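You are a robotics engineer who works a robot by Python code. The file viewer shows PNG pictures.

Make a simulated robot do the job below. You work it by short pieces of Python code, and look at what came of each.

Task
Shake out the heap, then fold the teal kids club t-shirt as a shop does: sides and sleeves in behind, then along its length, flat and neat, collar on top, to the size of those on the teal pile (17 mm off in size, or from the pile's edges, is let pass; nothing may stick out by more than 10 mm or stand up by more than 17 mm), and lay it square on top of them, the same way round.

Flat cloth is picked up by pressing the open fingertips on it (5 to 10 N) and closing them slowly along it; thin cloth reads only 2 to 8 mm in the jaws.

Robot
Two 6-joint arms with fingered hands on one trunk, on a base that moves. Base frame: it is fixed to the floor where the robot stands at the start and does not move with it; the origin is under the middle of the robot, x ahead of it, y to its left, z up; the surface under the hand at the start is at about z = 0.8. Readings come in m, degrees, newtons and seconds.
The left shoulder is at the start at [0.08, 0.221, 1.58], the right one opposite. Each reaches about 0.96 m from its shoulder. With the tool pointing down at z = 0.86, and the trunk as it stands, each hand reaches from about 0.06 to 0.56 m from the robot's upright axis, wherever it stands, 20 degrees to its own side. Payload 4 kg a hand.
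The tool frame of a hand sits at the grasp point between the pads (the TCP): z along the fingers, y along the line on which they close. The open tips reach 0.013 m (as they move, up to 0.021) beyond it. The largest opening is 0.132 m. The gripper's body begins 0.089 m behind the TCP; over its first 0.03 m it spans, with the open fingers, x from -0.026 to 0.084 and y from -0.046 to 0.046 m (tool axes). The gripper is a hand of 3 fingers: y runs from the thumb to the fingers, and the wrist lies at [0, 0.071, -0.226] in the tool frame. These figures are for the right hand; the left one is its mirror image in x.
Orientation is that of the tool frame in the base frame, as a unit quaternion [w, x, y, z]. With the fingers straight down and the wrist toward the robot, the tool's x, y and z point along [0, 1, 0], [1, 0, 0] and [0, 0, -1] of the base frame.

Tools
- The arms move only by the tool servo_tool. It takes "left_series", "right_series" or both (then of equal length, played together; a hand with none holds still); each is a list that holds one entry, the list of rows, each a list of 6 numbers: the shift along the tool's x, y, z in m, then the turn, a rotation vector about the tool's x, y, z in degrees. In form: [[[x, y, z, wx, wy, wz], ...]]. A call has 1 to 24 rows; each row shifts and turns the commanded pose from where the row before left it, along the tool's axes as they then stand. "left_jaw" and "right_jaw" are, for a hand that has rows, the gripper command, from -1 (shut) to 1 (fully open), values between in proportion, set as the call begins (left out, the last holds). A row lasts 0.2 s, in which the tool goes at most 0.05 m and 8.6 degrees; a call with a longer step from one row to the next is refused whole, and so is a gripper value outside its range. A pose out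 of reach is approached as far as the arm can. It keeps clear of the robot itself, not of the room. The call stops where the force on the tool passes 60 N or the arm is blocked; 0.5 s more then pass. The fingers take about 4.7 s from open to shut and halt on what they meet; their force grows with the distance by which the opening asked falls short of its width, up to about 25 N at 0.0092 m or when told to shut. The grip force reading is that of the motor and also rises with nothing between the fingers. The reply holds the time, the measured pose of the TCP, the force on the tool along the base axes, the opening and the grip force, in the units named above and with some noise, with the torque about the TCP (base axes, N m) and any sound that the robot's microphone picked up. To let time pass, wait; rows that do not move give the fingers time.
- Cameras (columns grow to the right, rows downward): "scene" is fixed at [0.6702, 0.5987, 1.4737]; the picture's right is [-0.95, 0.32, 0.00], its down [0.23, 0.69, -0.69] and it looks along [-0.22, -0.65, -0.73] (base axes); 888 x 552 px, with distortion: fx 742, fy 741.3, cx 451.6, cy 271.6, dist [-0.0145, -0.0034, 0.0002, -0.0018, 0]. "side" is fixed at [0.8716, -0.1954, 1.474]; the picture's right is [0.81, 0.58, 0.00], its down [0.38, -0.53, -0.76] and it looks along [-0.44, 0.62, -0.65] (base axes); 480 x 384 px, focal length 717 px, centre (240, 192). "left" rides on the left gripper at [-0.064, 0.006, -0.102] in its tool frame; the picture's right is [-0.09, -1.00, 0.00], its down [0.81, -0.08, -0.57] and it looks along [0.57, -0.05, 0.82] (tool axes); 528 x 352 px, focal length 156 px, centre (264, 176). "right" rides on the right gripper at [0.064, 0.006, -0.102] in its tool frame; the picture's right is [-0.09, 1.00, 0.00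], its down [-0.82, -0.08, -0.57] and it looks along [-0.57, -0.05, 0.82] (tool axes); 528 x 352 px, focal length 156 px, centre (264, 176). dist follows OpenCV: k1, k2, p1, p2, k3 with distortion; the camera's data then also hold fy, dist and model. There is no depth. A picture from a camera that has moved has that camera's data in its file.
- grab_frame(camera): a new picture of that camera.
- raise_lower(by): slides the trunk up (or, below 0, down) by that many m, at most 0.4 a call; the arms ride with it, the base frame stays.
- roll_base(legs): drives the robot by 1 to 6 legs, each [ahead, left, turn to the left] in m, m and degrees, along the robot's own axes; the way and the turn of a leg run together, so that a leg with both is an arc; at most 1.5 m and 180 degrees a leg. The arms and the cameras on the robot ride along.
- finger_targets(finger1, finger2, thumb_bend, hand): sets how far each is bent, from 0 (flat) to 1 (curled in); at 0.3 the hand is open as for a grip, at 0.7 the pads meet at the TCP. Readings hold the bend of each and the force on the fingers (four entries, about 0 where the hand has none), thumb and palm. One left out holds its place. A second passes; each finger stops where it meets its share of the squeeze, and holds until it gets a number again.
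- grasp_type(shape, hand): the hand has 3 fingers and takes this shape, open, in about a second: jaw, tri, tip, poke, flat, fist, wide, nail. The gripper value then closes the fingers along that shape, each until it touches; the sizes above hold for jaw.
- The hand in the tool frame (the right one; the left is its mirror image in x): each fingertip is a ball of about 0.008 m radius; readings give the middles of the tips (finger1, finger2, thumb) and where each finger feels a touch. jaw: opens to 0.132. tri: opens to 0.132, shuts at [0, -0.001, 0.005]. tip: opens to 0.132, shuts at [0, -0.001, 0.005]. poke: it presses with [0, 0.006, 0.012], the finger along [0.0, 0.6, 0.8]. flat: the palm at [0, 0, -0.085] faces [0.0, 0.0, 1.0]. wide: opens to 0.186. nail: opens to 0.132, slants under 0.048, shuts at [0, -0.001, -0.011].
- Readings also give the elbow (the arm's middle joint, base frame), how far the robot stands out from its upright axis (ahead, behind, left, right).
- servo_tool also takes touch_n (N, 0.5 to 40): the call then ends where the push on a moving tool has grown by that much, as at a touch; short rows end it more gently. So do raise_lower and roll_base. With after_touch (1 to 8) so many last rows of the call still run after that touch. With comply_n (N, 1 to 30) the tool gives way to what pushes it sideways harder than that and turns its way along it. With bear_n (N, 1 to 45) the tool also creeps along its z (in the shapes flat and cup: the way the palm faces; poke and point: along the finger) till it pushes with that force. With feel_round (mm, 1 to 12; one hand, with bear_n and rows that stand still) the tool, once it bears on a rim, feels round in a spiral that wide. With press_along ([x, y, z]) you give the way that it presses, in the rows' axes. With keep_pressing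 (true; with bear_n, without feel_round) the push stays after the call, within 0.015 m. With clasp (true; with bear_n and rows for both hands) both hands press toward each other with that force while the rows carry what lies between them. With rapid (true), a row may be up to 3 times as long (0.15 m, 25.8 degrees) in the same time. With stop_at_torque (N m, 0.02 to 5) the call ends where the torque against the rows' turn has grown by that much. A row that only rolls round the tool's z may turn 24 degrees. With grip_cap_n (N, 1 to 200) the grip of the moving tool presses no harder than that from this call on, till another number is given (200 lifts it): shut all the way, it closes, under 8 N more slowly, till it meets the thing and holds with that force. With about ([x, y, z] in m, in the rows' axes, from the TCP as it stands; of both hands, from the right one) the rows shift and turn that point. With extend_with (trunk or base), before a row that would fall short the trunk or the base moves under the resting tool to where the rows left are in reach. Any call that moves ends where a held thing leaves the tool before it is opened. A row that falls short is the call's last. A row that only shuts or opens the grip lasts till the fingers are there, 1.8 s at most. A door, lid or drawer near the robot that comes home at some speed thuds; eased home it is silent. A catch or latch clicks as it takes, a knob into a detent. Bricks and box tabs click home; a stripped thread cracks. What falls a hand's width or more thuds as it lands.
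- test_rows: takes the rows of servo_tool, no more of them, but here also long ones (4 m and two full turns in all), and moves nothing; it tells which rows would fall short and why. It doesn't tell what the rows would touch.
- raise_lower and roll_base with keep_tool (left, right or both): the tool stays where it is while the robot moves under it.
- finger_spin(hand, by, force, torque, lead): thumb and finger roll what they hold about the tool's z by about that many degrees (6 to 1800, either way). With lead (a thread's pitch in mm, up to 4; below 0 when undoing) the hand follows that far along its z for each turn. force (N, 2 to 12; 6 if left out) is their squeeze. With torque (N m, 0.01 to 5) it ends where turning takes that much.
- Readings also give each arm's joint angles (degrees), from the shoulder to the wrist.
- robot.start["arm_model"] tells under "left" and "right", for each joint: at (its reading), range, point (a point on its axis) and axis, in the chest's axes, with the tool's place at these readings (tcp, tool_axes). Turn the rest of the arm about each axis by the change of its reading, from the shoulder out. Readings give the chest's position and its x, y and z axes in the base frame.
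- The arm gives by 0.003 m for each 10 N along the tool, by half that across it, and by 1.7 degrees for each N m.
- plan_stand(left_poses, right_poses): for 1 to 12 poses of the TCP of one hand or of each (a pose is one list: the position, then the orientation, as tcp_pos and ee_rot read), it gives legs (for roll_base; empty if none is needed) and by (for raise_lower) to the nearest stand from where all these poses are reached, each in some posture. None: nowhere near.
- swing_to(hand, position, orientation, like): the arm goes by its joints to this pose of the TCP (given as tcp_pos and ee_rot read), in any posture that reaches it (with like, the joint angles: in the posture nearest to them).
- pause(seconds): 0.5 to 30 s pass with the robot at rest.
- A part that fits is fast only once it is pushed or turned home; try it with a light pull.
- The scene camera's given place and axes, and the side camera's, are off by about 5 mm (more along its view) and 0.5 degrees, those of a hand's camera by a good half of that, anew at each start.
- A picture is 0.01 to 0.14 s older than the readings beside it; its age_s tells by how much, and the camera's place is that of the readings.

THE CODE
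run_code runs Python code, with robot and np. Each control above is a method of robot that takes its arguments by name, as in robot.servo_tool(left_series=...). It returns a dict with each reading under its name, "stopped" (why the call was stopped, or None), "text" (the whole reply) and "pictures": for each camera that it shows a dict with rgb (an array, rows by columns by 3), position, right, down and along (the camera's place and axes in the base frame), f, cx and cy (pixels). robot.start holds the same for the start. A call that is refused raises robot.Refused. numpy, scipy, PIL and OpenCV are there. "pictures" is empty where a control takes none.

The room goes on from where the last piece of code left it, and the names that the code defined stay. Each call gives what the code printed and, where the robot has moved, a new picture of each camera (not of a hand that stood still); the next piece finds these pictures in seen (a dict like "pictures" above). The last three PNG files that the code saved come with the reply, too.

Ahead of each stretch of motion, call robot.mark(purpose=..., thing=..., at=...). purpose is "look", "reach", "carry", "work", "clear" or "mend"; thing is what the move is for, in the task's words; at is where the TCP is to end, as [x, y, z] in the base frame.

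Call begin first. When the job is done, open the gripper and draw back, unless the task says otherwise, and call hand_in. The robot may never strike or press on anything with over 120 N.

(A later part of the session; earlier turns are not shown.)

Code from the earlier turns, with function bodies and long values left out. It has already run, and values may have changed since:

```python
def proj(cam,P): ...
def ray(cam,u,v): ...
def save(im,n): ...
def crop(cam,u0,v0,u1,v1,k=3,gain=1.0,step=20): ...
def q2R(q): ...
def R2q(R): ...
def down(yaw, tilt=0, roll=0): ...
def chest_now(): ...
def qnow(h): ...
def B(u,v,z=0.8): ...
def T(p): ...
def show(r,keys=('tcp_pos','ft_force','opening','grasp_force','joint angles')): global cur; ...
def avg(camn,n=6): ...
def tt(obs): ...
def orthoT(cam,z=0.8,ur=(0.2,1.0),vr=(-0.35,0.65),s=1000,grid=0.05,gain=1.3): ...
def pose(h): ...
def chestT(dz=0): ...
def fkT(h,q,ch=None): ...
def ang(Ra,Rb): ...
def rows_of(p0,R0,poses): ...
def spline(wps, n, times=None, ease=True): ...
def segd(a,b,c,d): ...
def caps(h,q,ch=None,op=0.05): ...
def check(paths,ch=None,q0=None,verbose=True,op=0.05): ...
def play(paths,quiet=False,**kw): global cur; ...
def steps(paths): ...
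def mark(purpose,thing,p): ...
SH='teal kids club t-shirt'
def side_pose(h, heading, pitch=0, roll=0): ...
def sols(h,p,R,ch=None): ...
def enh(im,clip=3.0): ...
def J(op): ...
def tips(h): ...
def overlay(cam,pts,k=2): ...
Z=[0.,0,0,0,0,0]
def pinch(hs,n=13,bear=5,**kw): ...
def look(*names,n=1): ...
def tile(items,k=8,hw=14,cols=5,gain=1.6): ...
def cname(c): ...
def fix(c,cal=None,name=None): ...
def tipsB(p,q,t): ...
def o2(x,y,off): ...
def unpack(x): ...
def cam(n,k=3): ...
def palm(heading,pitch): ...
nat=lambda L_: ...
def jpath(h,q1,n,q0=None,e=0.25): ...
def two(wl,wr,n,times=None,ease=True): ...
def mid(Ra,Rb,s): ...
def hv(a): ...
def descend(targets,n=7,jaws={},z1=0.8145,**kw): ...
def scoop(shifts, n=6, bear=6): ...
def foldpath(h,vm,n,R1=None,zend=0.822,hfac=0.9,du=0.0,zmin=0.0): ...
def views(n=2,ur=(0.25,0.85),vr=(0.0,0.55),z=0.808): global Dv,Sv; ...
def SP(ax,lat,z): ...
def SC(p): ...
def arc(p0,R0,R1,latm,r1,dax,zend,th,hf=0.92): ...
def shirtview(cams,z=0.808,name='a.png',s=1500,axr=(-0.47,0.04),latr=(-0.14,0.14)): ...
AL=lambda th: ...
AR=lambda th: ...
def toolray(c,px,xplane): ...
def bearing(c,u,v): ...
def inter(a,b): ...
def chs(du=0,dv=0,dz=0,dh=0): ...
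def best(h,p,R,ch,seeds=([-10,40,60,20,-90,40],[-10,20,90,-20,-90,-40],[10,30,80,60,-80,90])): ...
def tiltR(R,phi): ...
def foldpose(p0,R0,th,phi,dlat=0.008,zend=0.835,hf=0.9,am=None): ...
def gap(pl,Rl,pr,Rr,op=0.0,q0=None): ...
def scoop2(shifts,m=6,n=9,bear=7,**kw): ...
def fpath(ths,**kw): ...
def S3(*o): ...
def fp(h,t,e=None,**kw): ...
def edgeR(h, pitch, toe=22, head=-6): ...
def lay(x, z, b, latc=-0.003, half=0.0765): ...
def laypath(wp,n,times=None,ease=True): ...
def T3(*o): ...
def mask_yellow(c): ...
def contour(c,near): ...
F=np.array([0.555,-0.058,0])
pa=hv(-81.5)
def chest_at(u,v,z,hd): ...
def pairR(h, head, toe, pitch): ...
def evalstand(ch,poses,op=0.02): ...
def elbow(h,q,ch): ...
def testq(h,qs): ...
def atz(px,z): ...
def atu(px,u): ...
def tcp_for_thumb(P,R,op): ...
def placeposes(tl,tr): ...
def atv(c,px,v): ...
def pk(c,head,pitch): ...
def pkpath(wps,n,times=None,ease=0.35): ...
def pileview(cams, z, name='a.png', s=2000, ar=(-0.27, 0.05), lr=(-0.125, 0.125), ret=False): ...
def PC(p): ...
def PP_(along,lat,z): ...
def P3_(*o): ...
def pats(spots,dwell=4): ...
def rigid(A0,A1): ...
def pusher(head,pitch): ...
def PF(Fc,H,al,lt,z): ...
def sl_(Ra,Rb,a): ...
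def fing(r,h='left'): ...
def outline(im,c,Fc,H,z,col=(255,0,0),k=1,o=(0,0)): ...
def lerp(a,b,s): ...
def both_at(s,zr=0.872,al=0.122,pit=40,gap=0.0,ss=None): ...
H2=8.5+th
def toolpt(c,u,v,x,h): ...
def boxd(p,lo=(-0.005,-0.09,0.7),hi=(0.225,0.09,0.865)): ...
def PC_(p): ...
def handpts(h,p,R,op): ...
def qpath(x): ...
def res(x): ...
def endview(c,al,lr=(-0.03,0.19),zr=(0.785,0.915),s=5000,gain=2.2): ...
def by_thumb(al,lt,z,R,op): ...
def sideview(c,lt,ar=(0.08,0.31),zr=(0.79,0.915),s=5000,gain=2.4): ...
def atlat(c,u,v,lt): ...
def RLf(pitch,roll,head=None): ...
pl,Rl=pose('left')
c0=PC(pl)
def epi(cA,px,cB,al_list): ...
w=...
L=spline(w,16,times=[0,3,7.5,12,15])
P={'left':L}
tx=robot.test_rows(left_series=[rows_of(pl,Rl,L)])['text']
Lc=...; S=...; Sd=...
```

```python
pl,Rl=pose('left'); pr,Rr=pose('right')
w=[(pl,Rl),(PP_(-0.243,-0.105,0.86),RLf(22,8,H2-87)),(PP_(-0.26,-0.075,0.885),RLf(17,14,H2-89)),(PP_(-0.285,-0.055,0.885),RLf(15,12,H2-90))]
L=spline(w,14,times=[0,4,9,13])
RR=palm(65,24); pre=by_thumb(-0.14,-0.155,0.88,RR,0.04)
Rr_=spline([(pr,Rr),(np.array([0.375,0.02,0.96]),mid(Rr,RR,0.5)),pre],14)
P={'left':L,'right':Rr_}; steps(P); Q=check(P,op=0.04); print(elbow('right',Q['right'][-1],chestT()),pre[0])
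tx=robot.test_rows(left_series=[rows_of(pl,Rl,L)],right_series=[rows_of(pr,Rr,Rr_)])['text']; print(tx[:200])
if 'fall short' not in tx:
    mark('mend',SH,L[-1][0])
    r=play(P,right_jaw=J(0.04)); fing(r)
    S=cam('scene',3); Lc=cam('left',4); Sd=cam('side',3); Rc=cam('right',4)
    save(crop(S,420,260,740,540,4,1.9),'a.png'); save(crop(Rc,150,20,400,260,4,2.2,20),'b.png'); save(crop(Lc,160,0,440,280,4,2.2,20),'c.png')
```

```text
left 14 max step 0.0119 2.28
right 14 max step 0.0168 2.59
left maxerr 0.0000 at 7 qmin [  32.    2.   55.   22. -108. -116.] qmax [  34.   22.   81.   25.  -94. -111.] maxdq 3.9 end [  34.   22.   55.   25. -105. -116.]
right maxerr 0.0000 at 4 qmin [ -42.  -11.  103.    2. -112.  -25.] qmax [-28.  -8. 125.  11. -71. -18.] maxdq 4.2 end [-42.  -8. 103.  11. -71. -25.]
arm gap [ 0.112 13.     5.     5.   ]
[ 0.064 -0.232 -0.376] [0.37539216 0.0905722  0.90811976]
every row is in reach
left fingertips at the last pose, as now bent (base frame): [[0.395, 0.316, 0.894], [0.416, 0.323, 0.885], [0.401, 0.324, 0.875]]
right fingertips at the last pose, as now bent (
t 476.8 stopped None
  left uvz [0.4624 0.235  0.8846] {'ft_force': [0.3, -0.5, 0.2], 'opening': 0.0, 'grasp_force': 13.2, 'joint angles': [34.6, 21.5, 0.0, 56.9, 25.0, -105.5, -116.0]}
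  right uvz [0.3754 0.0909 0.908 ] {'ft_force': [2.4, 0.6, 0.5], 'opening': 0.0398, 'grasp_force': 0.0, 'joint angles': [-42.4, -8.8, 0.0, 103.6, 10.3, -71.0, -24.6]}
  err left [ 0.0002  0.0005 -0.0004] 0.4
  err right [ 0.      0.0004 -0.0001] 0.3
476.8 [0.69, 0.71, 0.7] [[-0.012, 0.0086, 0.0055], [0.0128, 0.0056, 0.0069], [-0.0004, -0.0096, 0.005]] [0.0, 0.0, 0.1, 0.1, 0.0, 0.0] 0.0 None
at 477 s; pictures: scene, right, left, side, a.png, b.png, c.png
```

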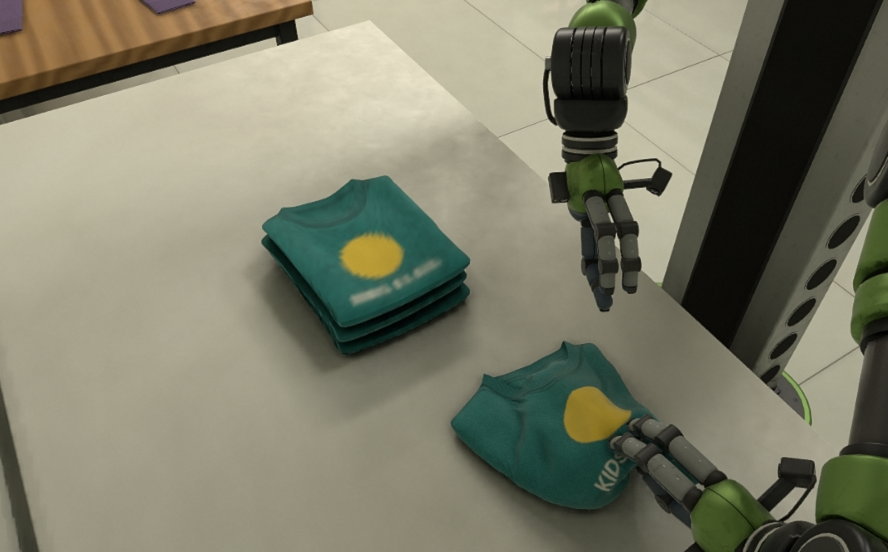

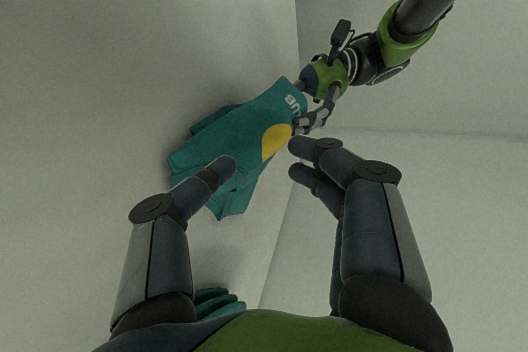

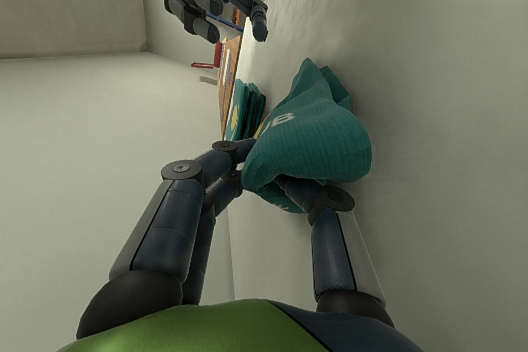

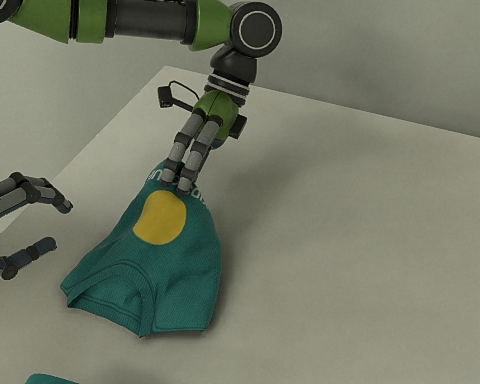

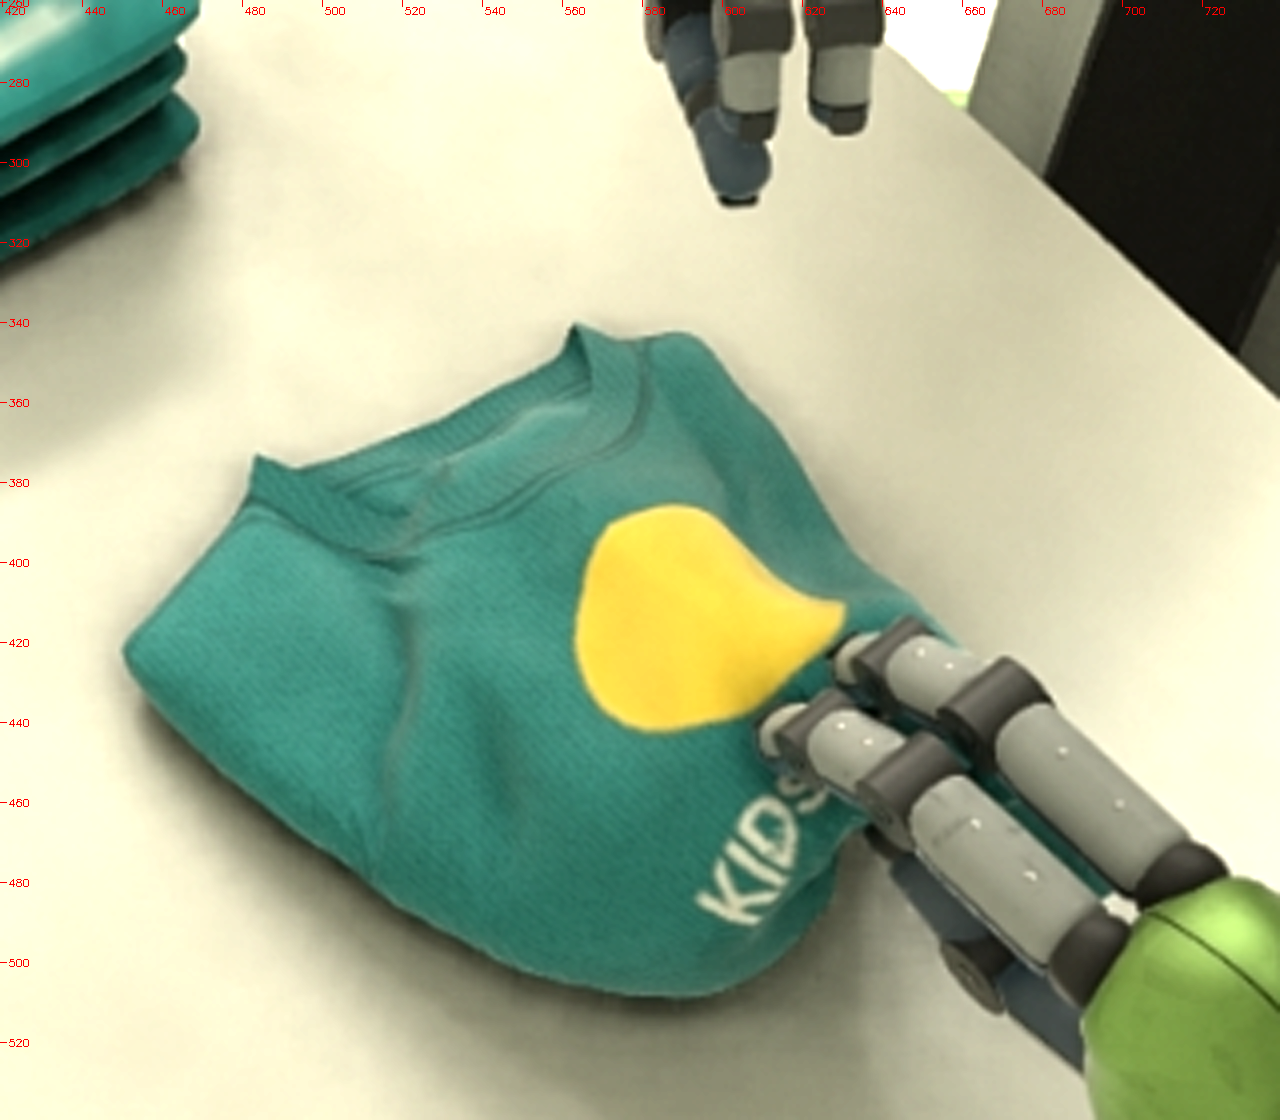

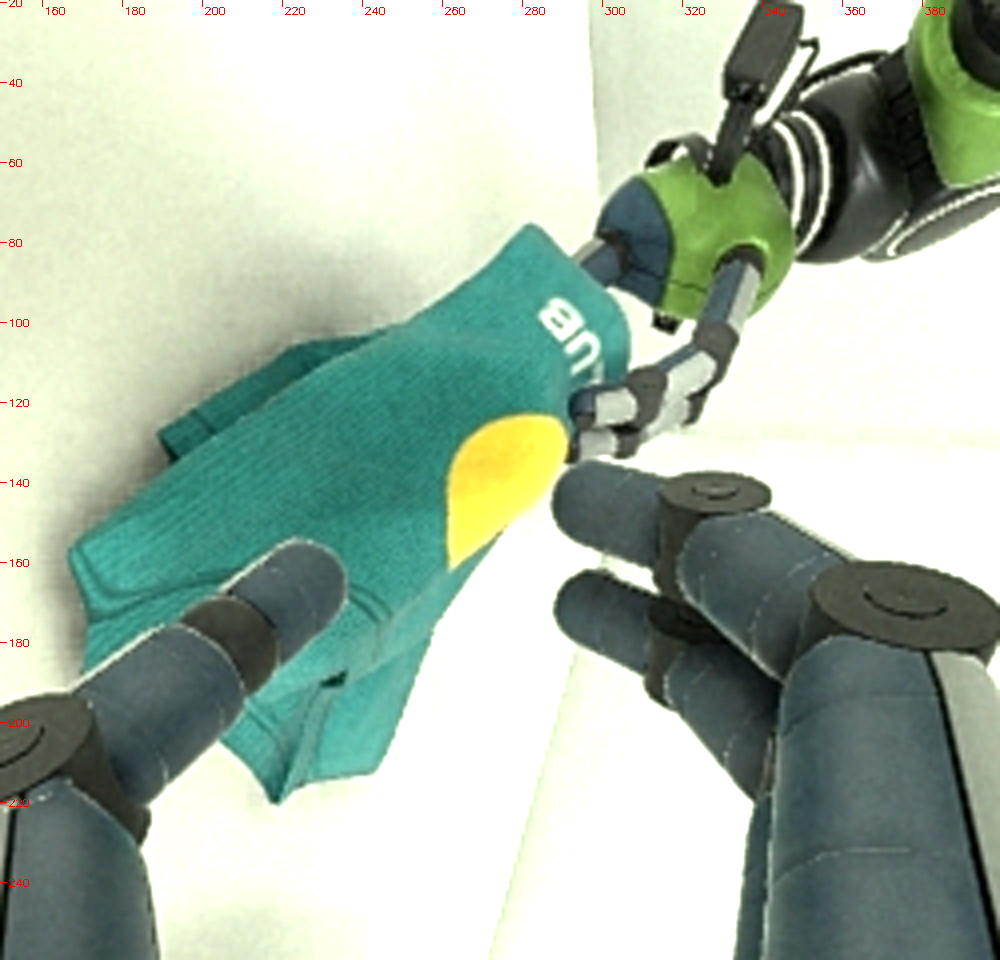

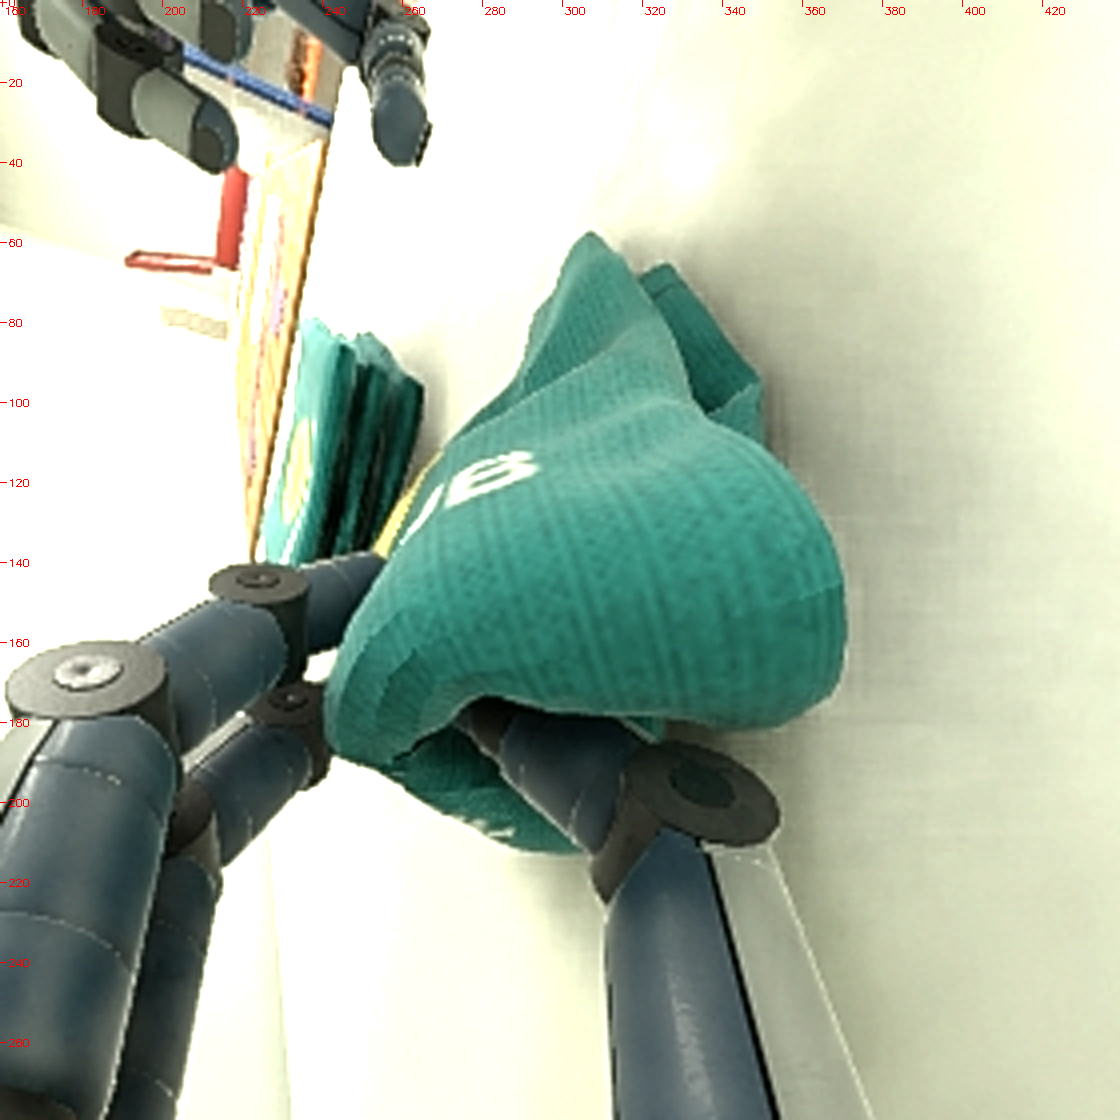

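```python
pl,Rl=pose('left'); print('pinch',PC(pl),'Lcam',PC(T(Lc['position'])),'Rcam',PC(T(Rc['position'])))
for px in ((371,160),(362,178),(362,125),(335,102),(280,174),(310,178)):
    print(px,[ (a[0],a[1]) for a in epi(Lc,px,Rc,(-0.335,-0.32,-0.305,-0.29,-0.27,-0.25))])
print('B',P3_((Lc,286,117),(Rc,287,99)))
print('hem near',P3_((Lc,327,66),(Rc,190,128)),'near shoulder',P3_((Lc,307,58),(Rc,167,157),(Sd,60,287)))
print('lower edge kink',P3_((Lc,349,95),(Rc,222,106)))
print('far shoulder',P3_((S,451,423),(Sd,207,329),(Rc,243,212)),'K',P3_((S,597,489),(Sd,206,205)))
```

```text
pinch [-0.2855 -0.0548  0.8846] Lcam [-0.3831 -0.1081  0.9259] Rcam [-0.0991 -0.2458  0.9577]
(371, 160) [([-0.335, -0.0925, 0.8529], [277.0, 81.0]), ([-0.32, -0.0876, 0.8302], [262.0, 90.0]), ([-0.305, -0.0827, 0.8074], [248.0, 99.0]), ([-0.29, -0.0779, 0.7847], [235.0, 108.0]), ([-0.27, -0.0714, 0.7544], [219.0, 119.0]), ([-0.25, -0.0649, 0.7241], [204.0, 129.0])]
(362, 178) [([-0.335, -0.0824, 0.8502], [277.0, 86.0]), ([-0.32, -0.0744, 0.8266], [263.0, 97.0]), ([-0.305, -0.0664, 0.8031], [250.0, 107.0]), ([-0.29, -0.0584, 0.7795], [238.0, 116.0]), ([-0.27, -0.0477, 0.748], [223.0, 128.0]), ([-0.25, -0.037, 0.7166], [209.0, 138.0])]
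(362, 125) [([-0.335, -0.1053, 0.8703], [286.0, 72.0]), ([-0.32, -0.1044, 0.853], [273.0, 80.0]), ([-0.305, -0.1035, 0.8357], [259.0, 87.0]), ([-0.29, -0.1027, 0.8184], [247.0, 95.0]), ([-0.27, -0.1015, 0.7954], [230.0, 105.0]), ([-0.25, -0.1003, 0.7723], [213.0, 115.0])]
(335, 102) [([-0.335, -0.1093, 0.887], [296.0, 68.0]), ([-0.32, -0.1097, 0.8749], [286.0, 75.0]), ([-0.305, -0.1101, 0.8628], [275.0, 82.0]), ([-0.29, -0.1105, 0.8507], [264.0, 89.0]), ([-0.27, -0.111, 0.8346], [249.0, 99.0]), ([-0.25, -0.1115, 0.8184], [234.0, 109.0])]
(280, 174) [([-0.335, -0.0792, 0.8961], [304.0, 87.0]), ([-0.32, -0.0703, 0.8869], [296.0, 98.0]), ([-0.305, -0.0613, 0.8776], [289.0, 109.0]), ([-0.29, -0.0523, 0.8684], [283.0, 120.0]), ([-0.27, -0.0403, 0.856], [274.0, 133.0]), ([-0.25, -0.0283, 0.8437], [266.0, 146.0])]
(310, 178) [([-0.335, -0.0789, 0.8809], [295.0, 87.0]), ([-0.32, -0.0699, 0.8669], [285.0, 99.0]), ([-0.305, -0.0608, 0.8529], [276.0, 110.0]), ([-0.29, -0.0517, 0.8389], [267.0, 120.0]), ([-0.27, -0.0396, 0.8203], [256.0, 132.0]), ([-0.25, -0.0275, 0.8016], [246.0, 144.0])]
B (array([-0.2909, -0.0934,  0.8814]), [1.7, 0.7])
hem near (array([-0.1861, -0.1431,  0.8018]), [1.6, 1.5]) near shoulder (array([-0.1401, -0.1508,  0.807 ]), [0.7, 2.0, 1.2])
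lower edge kink (array([-0.2458, -0.1205,  0.8039]), [0.5, 0.3])
far shoulder (array([-0.1364,  0.0422,  0.8112]), [2.4, 2.5, 1.0]) K (array([-0.2908, -0.0153,  0.8559]), [2.1, 1.4])
at 477 s; pictures: none, as the robot has not moved
```

```python
pl,Rl=pose('left'); pr,Rr=pose('right')
RR=palm(76,23)
pin=lambda z: by_thumb(-0.226,-0.106,z,RR,0.05)
Rr_=spline([(pr,Rr),by_thumb(-0.205,-0.118,0.862,RR,0.05),pin(0.825)],8,times=[0,4,8],ease=False)+[pin(0.817),pin(0.814),pin(0.8125),pin(0.8125),pin(0.8125)]
P={'right':Rr_}; steps(P); check(P,op=0.05)
tx=robot.test_rows(right_series=[rows_of(pr,Rr,Rr_)])['text']; print(tx[:100])
if 'fall short' not in tx:
    mark('mend',SH,Rr_[-1][0])
    r=play(P,right_jaw=J(0.05)); fing(r,'right'); print(r['right_mean force'])
    S=cam('scene',3); Lc=cam('left',4); Sd=cam('side',3); Rc=cam('right',4)
    save(crop(S,420,260,740,540,4,1.9),'a.png'); save(crop(Rc,150,20,400,260,4,2.2,20),'b.png')
```

```text
right 13 max step 0.0244 2.73
right maxerr 0.0000 at 0 qmin [-43.  -4.  71.  12. -71. -39.] qmax [-42.  10.  99.  17. -59. -28.] maxdq 4.9 end [-43.  10.  71.  17. -59. -39.]
arm gap [0.016 6.    5.    5.   ]
every row is in reach
right fingertips at the last pose, as now bent (base frame): [[0.359, 0.282, 0
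t 480.6 stopped None
  left uvz [0.462  0.2335 0.8844] {'ft_force': [0.2, -1.1, -0.5], 'opening': 0.0, 'grasp_force': 13.7, 'joint angles': [34.4, 21.3, 0.0, 57.1, 25.0, -105.5, -115.9]}
  right uvz [0.4186 0.1825 0.849 ] {'ft_force': [1.9, 0.4, 11.6], 'opening': 0.0486, 'grasp_force': 0.1, 'joint angles': [-43.5, 9.3, 0.0, 73.1, 16.1, -60.2, -38.2]}
  err right [0.0011 0.0009 0.0036] 0.4
480.6 [0.55, 0.55, 0.55] [[0.0119, 0.0319, 0.0047], [-0.0129, 0.0331, 0.0055], [0.0, -0.0318, 0.0047]] [0.0, 0.0, 0.0, 0.0, 0.0, 0.0] 0.0486 None
[2.04, -0.03, 10.12]
at 482 s; pictures: scene, right, side, a.png, b.png
```

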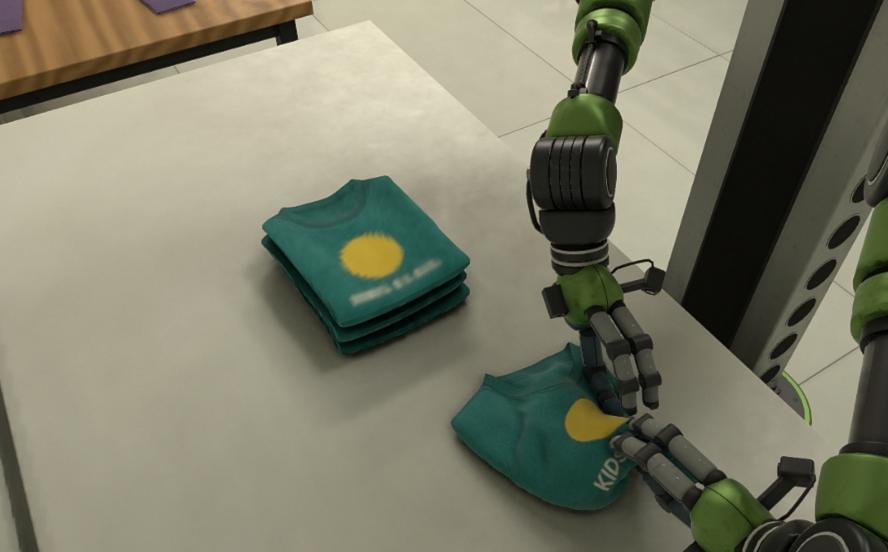

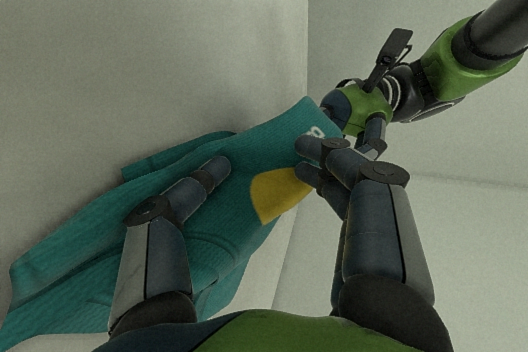

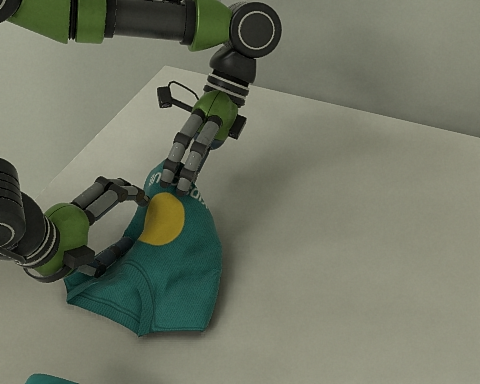

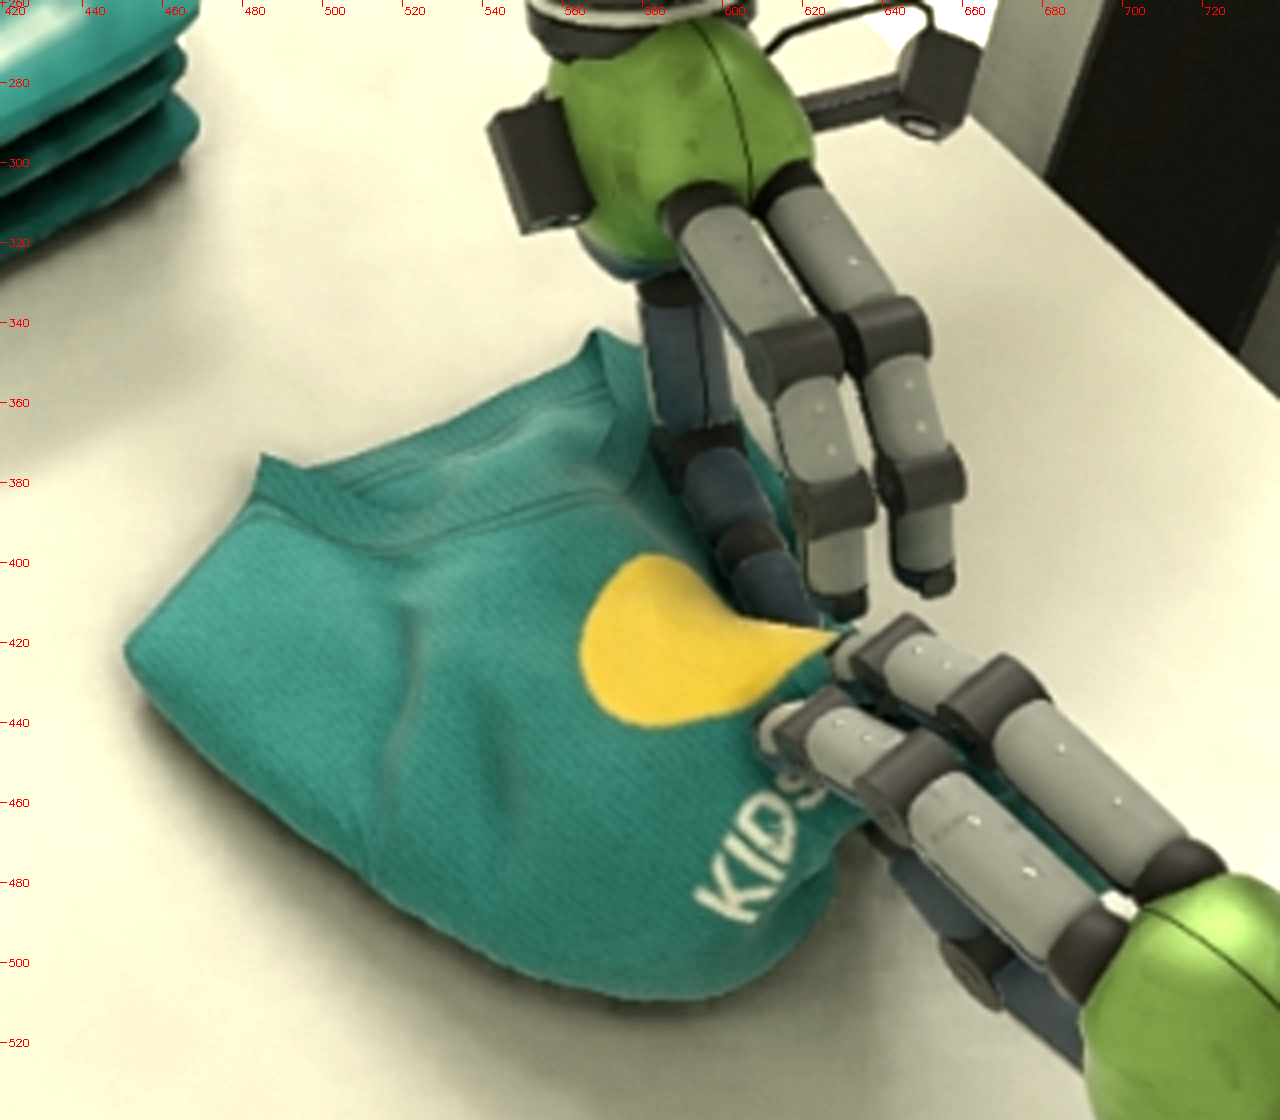

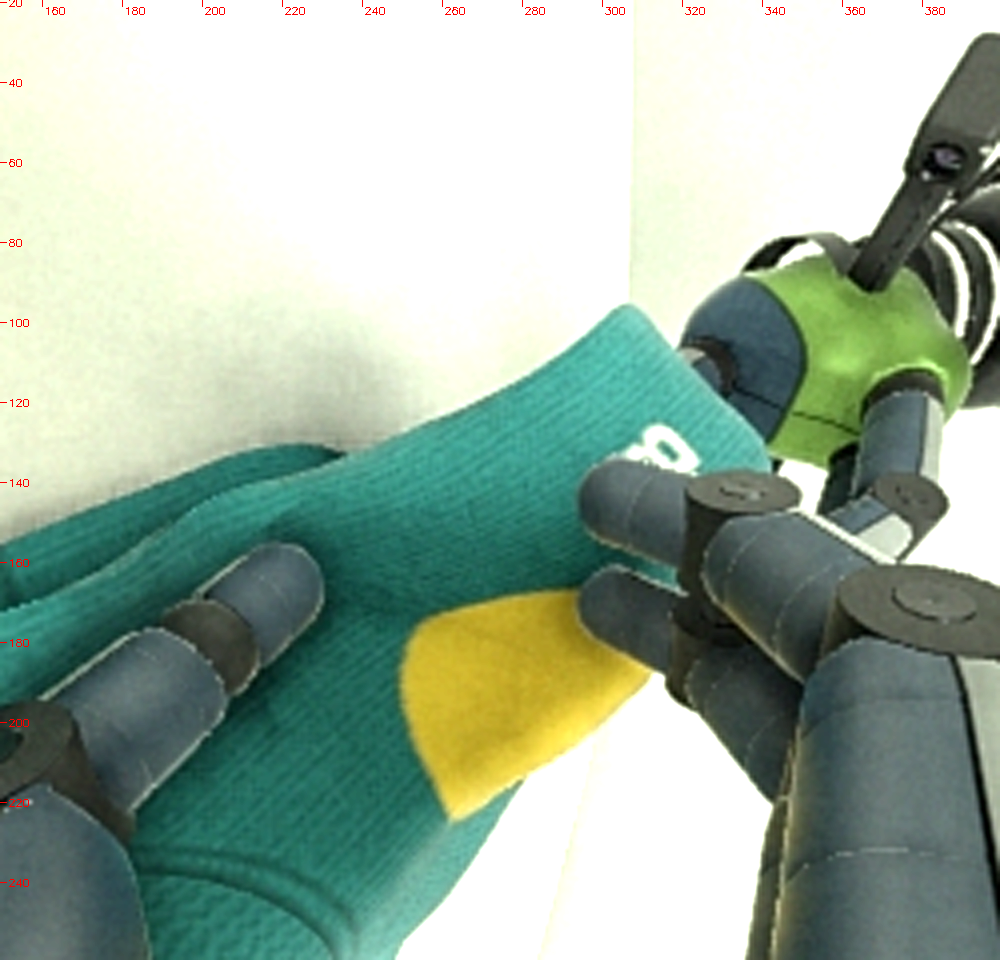

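```python
pl,Rl=pose('left'); pr,Rr=pose('right'); t0=PC(pl+Rl@np.array([0,-0.009,0.004])); print(t0)
L=[]
for i,o in enumerate((0.003,0.009,0.015,0.021,0.026,0.03)):
    L.append(by_thumb(t0[0]+0.0005*i,t0[1]+0.0005*i,t0[2]-0.0005*i,mid(Rl,RLf(15,2,H2-90),(i+1)/6),o))
a=L[-1]; b=by_thumb(-0.273,-0.021,0.867,RLf(14,-8,H2-90),0.03)
L+=spline([a,b],8)
Rr_=[(pr-[0,0,0.0],Rr)]*len(L)
P={'left':L}; steps(P); check(P,op=0.03)
tx=robot.test_rows(left_series=[rows_of(pl,Rl,L)])['text']; print(tx[:100])
if 'fall short' not in tx:
    mark('mend',SH,L[-1][0])
    rr=[[float(x) for x in np.r_[Rr.T@np.array([0,0,0.0012]),0,0,0]]]+[Z]*(len(L)-1)
    r=robot.servo_tool(left_series=[rows_of(pl,Rl,L)],right_series=[rr],left_jaw=J(0.03)); show(r); fing(r)
    S=cam('scene',3); Lc=cam('left',4); Sd=cam('side',3); Rc=cam('right',4)
    save(crop(S,420,280,740,552,4,1.9),'a.png'); save(crop(Sd,20,100,300,360,4,1.6,20),'b.png'); save(crop(Lc,160,0,440,280,4,2.2,20),'c.png')
```

```text
[-0.2826 -0.0573  0.8749]
left 14 max step 0.0051 1.67
left maxerr 0.0000 at 6 qmin [  34.   17.   57.   26. -104. -124.] qmax [  35.   21.   65.   34.  -93. -117.] maxdq 1.9 end [  34.   19.   62.   34.  -93. -124.]
arm gap [0.026 0.    5.    5.   ]
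every row is in reach
left fingertips at the last pose, as now bent (base frame): [[0.426, 0.311, 0.
t 484.7 stopped None
  left uvz [0.4934 0.2236 0.8914] {'ft_force': [-0.2, -0.1, 0.3], 'opening': 0.032, 'grasp_force': 0.0, 'joint angles': [34.3, 17.5, 0.0, 63.6, 34.5, -94.0, -123.7]}
  right uvz [0.4188 0.1825 0.8499] {'ft_force': [1.4, 1.4, 9.5], 'opening': 0.0498, 'grasp_force': 0.1, 'joint angles': [-43.5, 9.2, 0.0, 73.2, 16.2, -60.3, -38.2]}
484.7 [0.61, 0.61, 0.6] [[-0.0119, 0.0225, 0.0048], [0.0123, 0.0226, 0.0052], [-0.0005, -0.0253, 0.0043]] [0.0, 0.0, 0.1, 0.0, 0.1, 0.0] 0.032 None
at 485 s; pictures: scene, left, side, a.png, b.png, c.png
```

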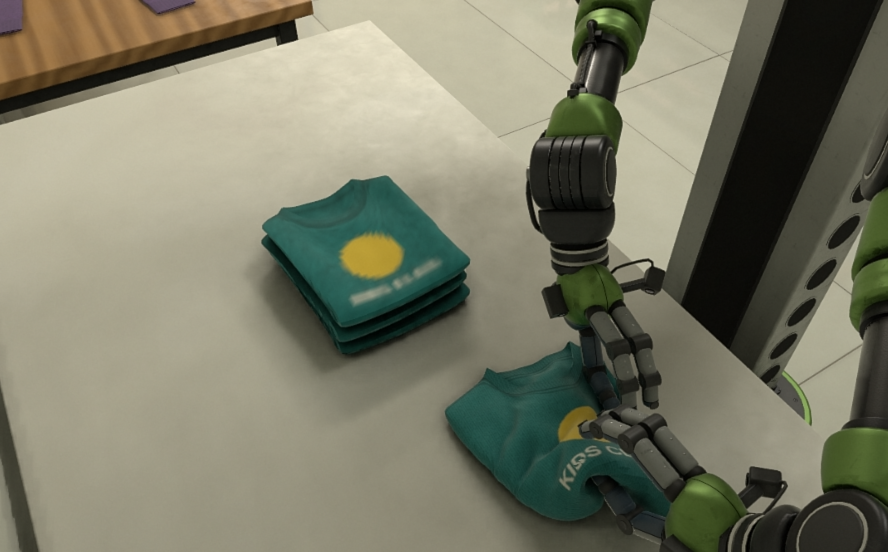

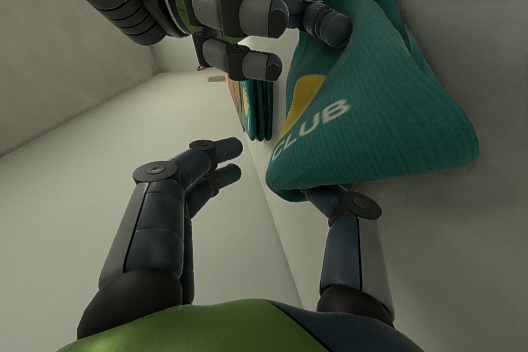

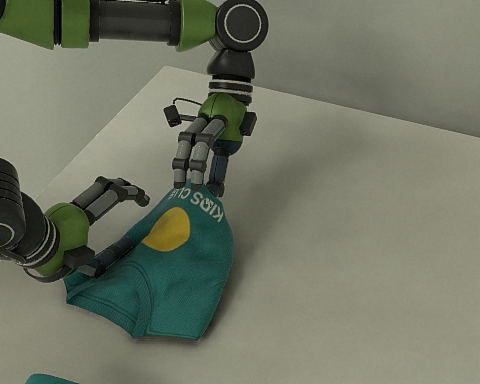

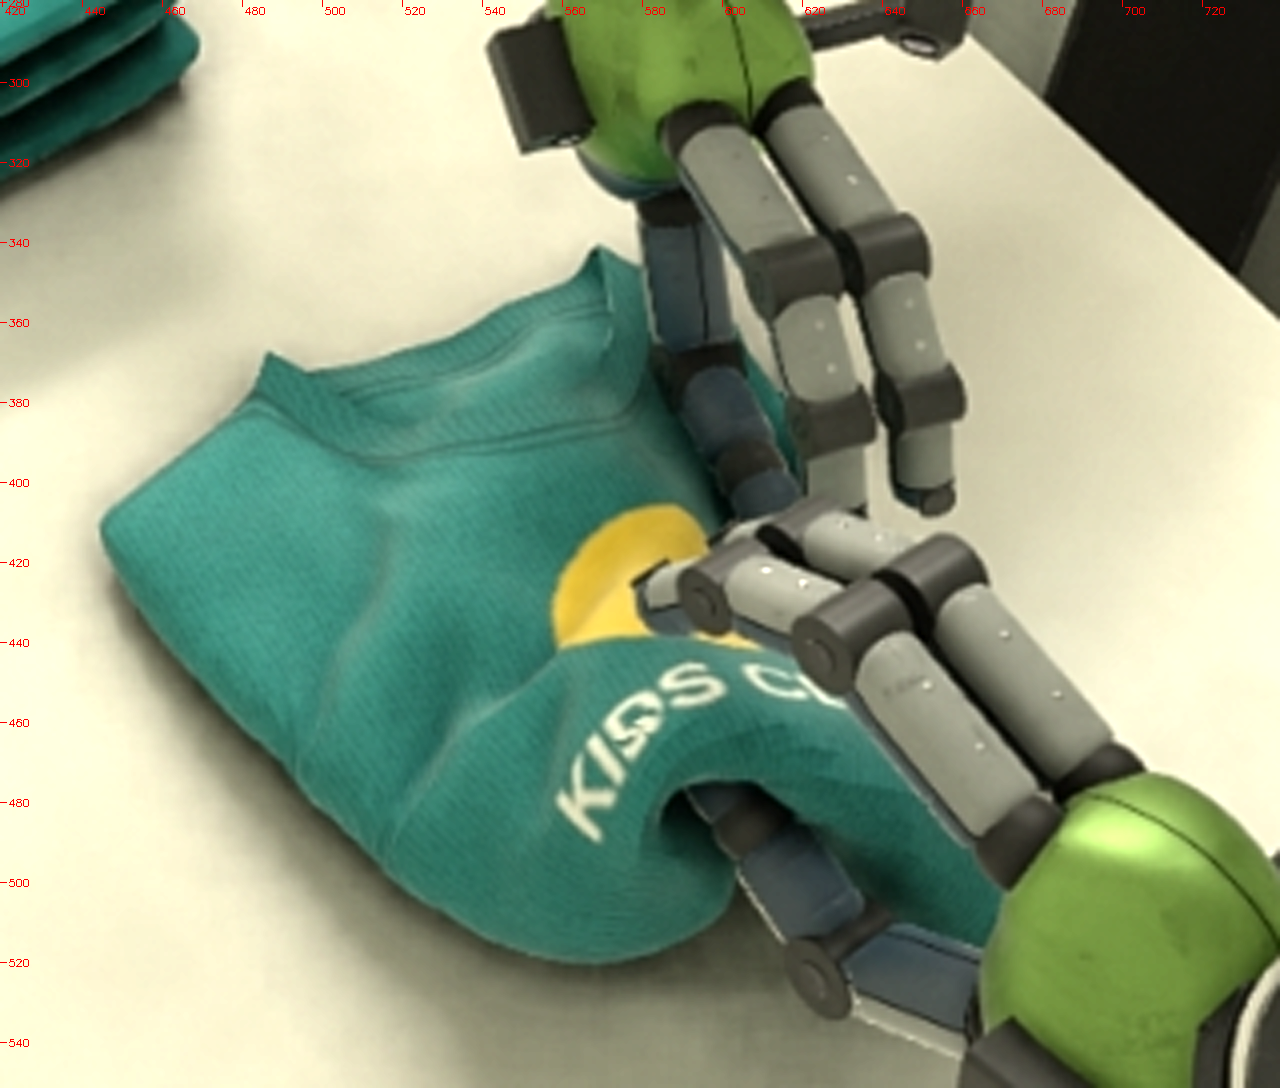

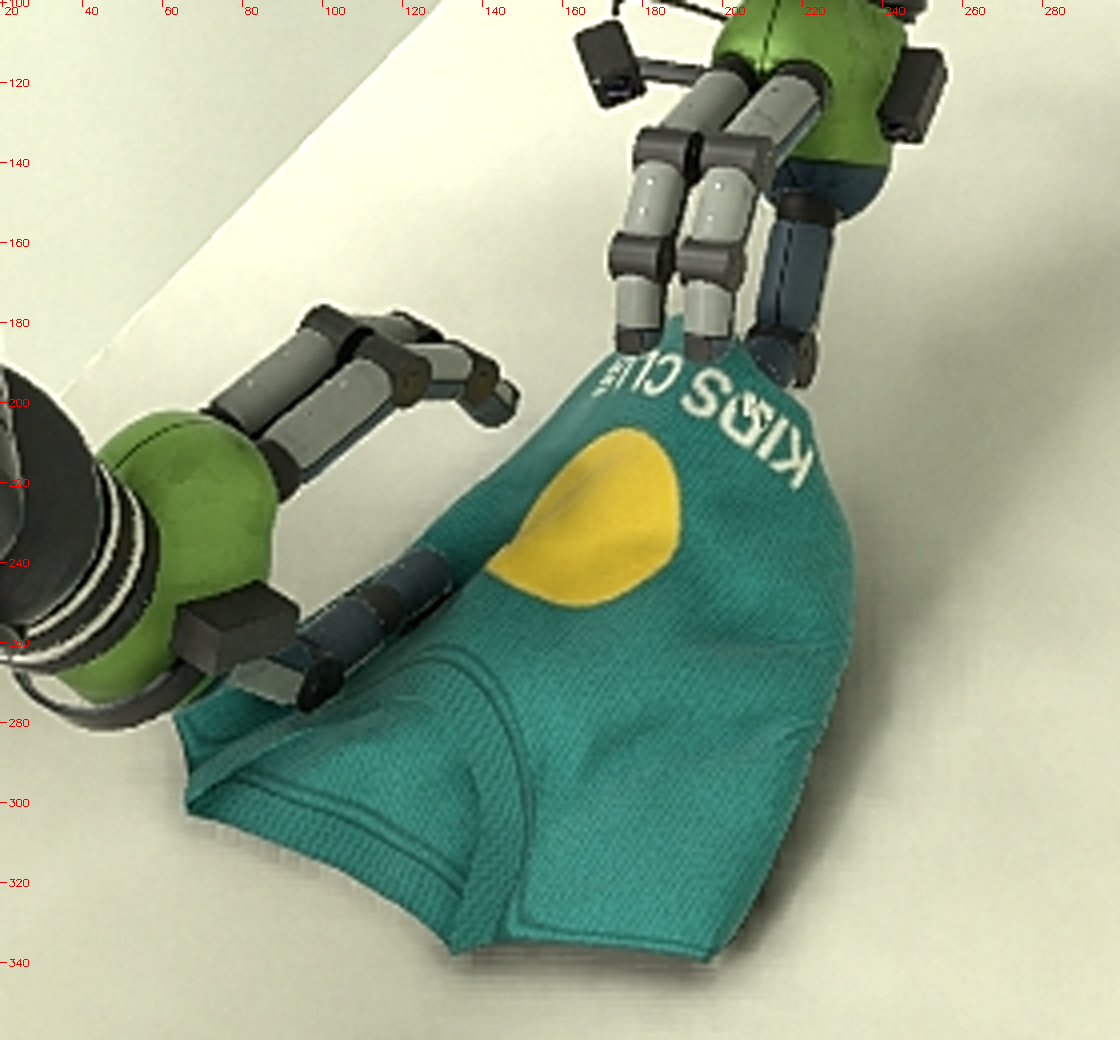

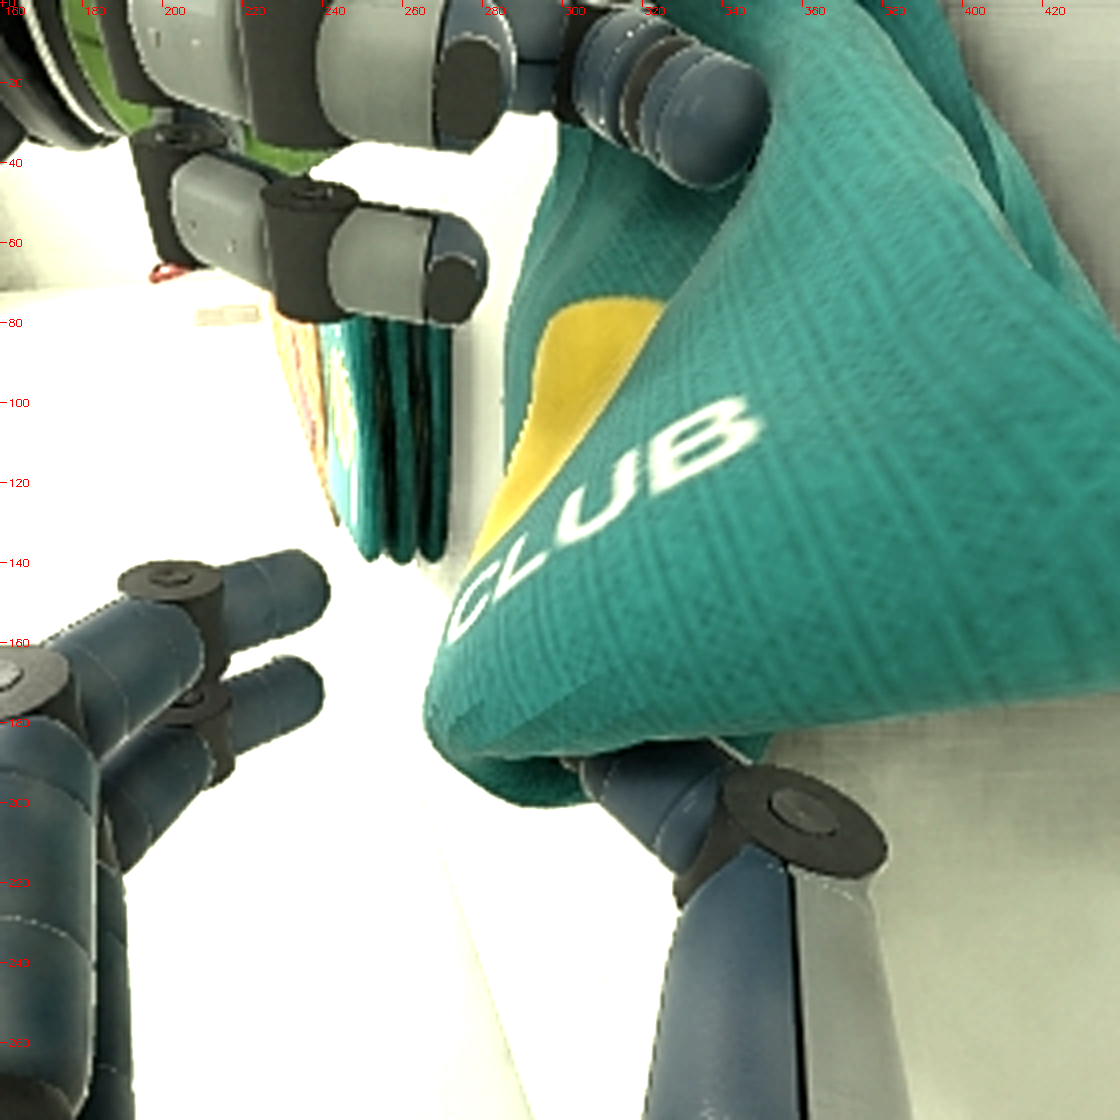

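```python
pl,Rl=pose('left')
b=by_thumb(-0.262,0.002,0.861,RLf(14,-8,H2-92),0.03); c=by_thumb(-0.254,0.022,0.854,RLf(14,-6,H2-94),0.03)
L=spline([(pl,Rl),b,c],10)
P={'left':L}; steps(P); check(P,op=0.03)
tx=robot.test_rows(left_series=[rows_of(pl,Rl,L)])['text']; print(tx[:100])
if 'fall short' not in tx:
    mark('mend',SH,L[-1][0])
    r=play(P); fing(r)
    S=cam('scene',3); Lc=cam('left',4); Sd=cam('side',3); Rc=cam('right',4)
    save(crop(S,400,280,720,552,4,1.9),'a.png'); save(crop(Sd,20,100,320,370,4,1.6,20),'b.png'); save(crop(Lc,160,0,528,280,3,2.2,20),'c.png')
```

```text
left 10 max step 0.0066 0.73
left maxerr 0.0000 at 6 qmin [  29.   19.   42.   33.  -93. -127.] qmax [  34.   30.   61.   34.  -87. -124.] maxdq 2.8 end [  29.   30.   42.   33.  -87. -127.]
arm gap [0.047 0.    5.    5.   ]
every row is in reach
left fingertips at the last pose, as now bent (base frame): [[0.472, 0.302, 0.
t 487.3 stopped None
  left uvz [0.5385 0.2055 0.878 ] {'ft_force': [0.6, 0.0, 0.4], 'opening': 0.029, 'grasp_force': 0.1, 'joint angles': [28.9, 28.0, 0.0, 45.4, 33.6, -87.6, -126.5]}
  right uvz [0.4189 0.1826 0.85  ] {'ft_force': [1.7, 1.9, 9.7], 'opening': 0.0499, 'grasp_force': 0.1, 'joint angles': [-43.5, 9.2, 0.0, 73.3, 16.2, -60.3, -38.2]}
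  err left [-0.     -0.001  -0.0001] 0.4
487.3 [0.61, 0.61, 0.62] [[-0.0119, 0.0225, 0.0048], [0.0123, 0.0226, 0.0052], [0.0001, -0.0241, 0.0051]] [0.1, 0.1, 0.1, 0.1, 0.0, 0.0] 0.029 None
at 487 s; pictures: scene, left, side, a.png, b.png, c.png
```

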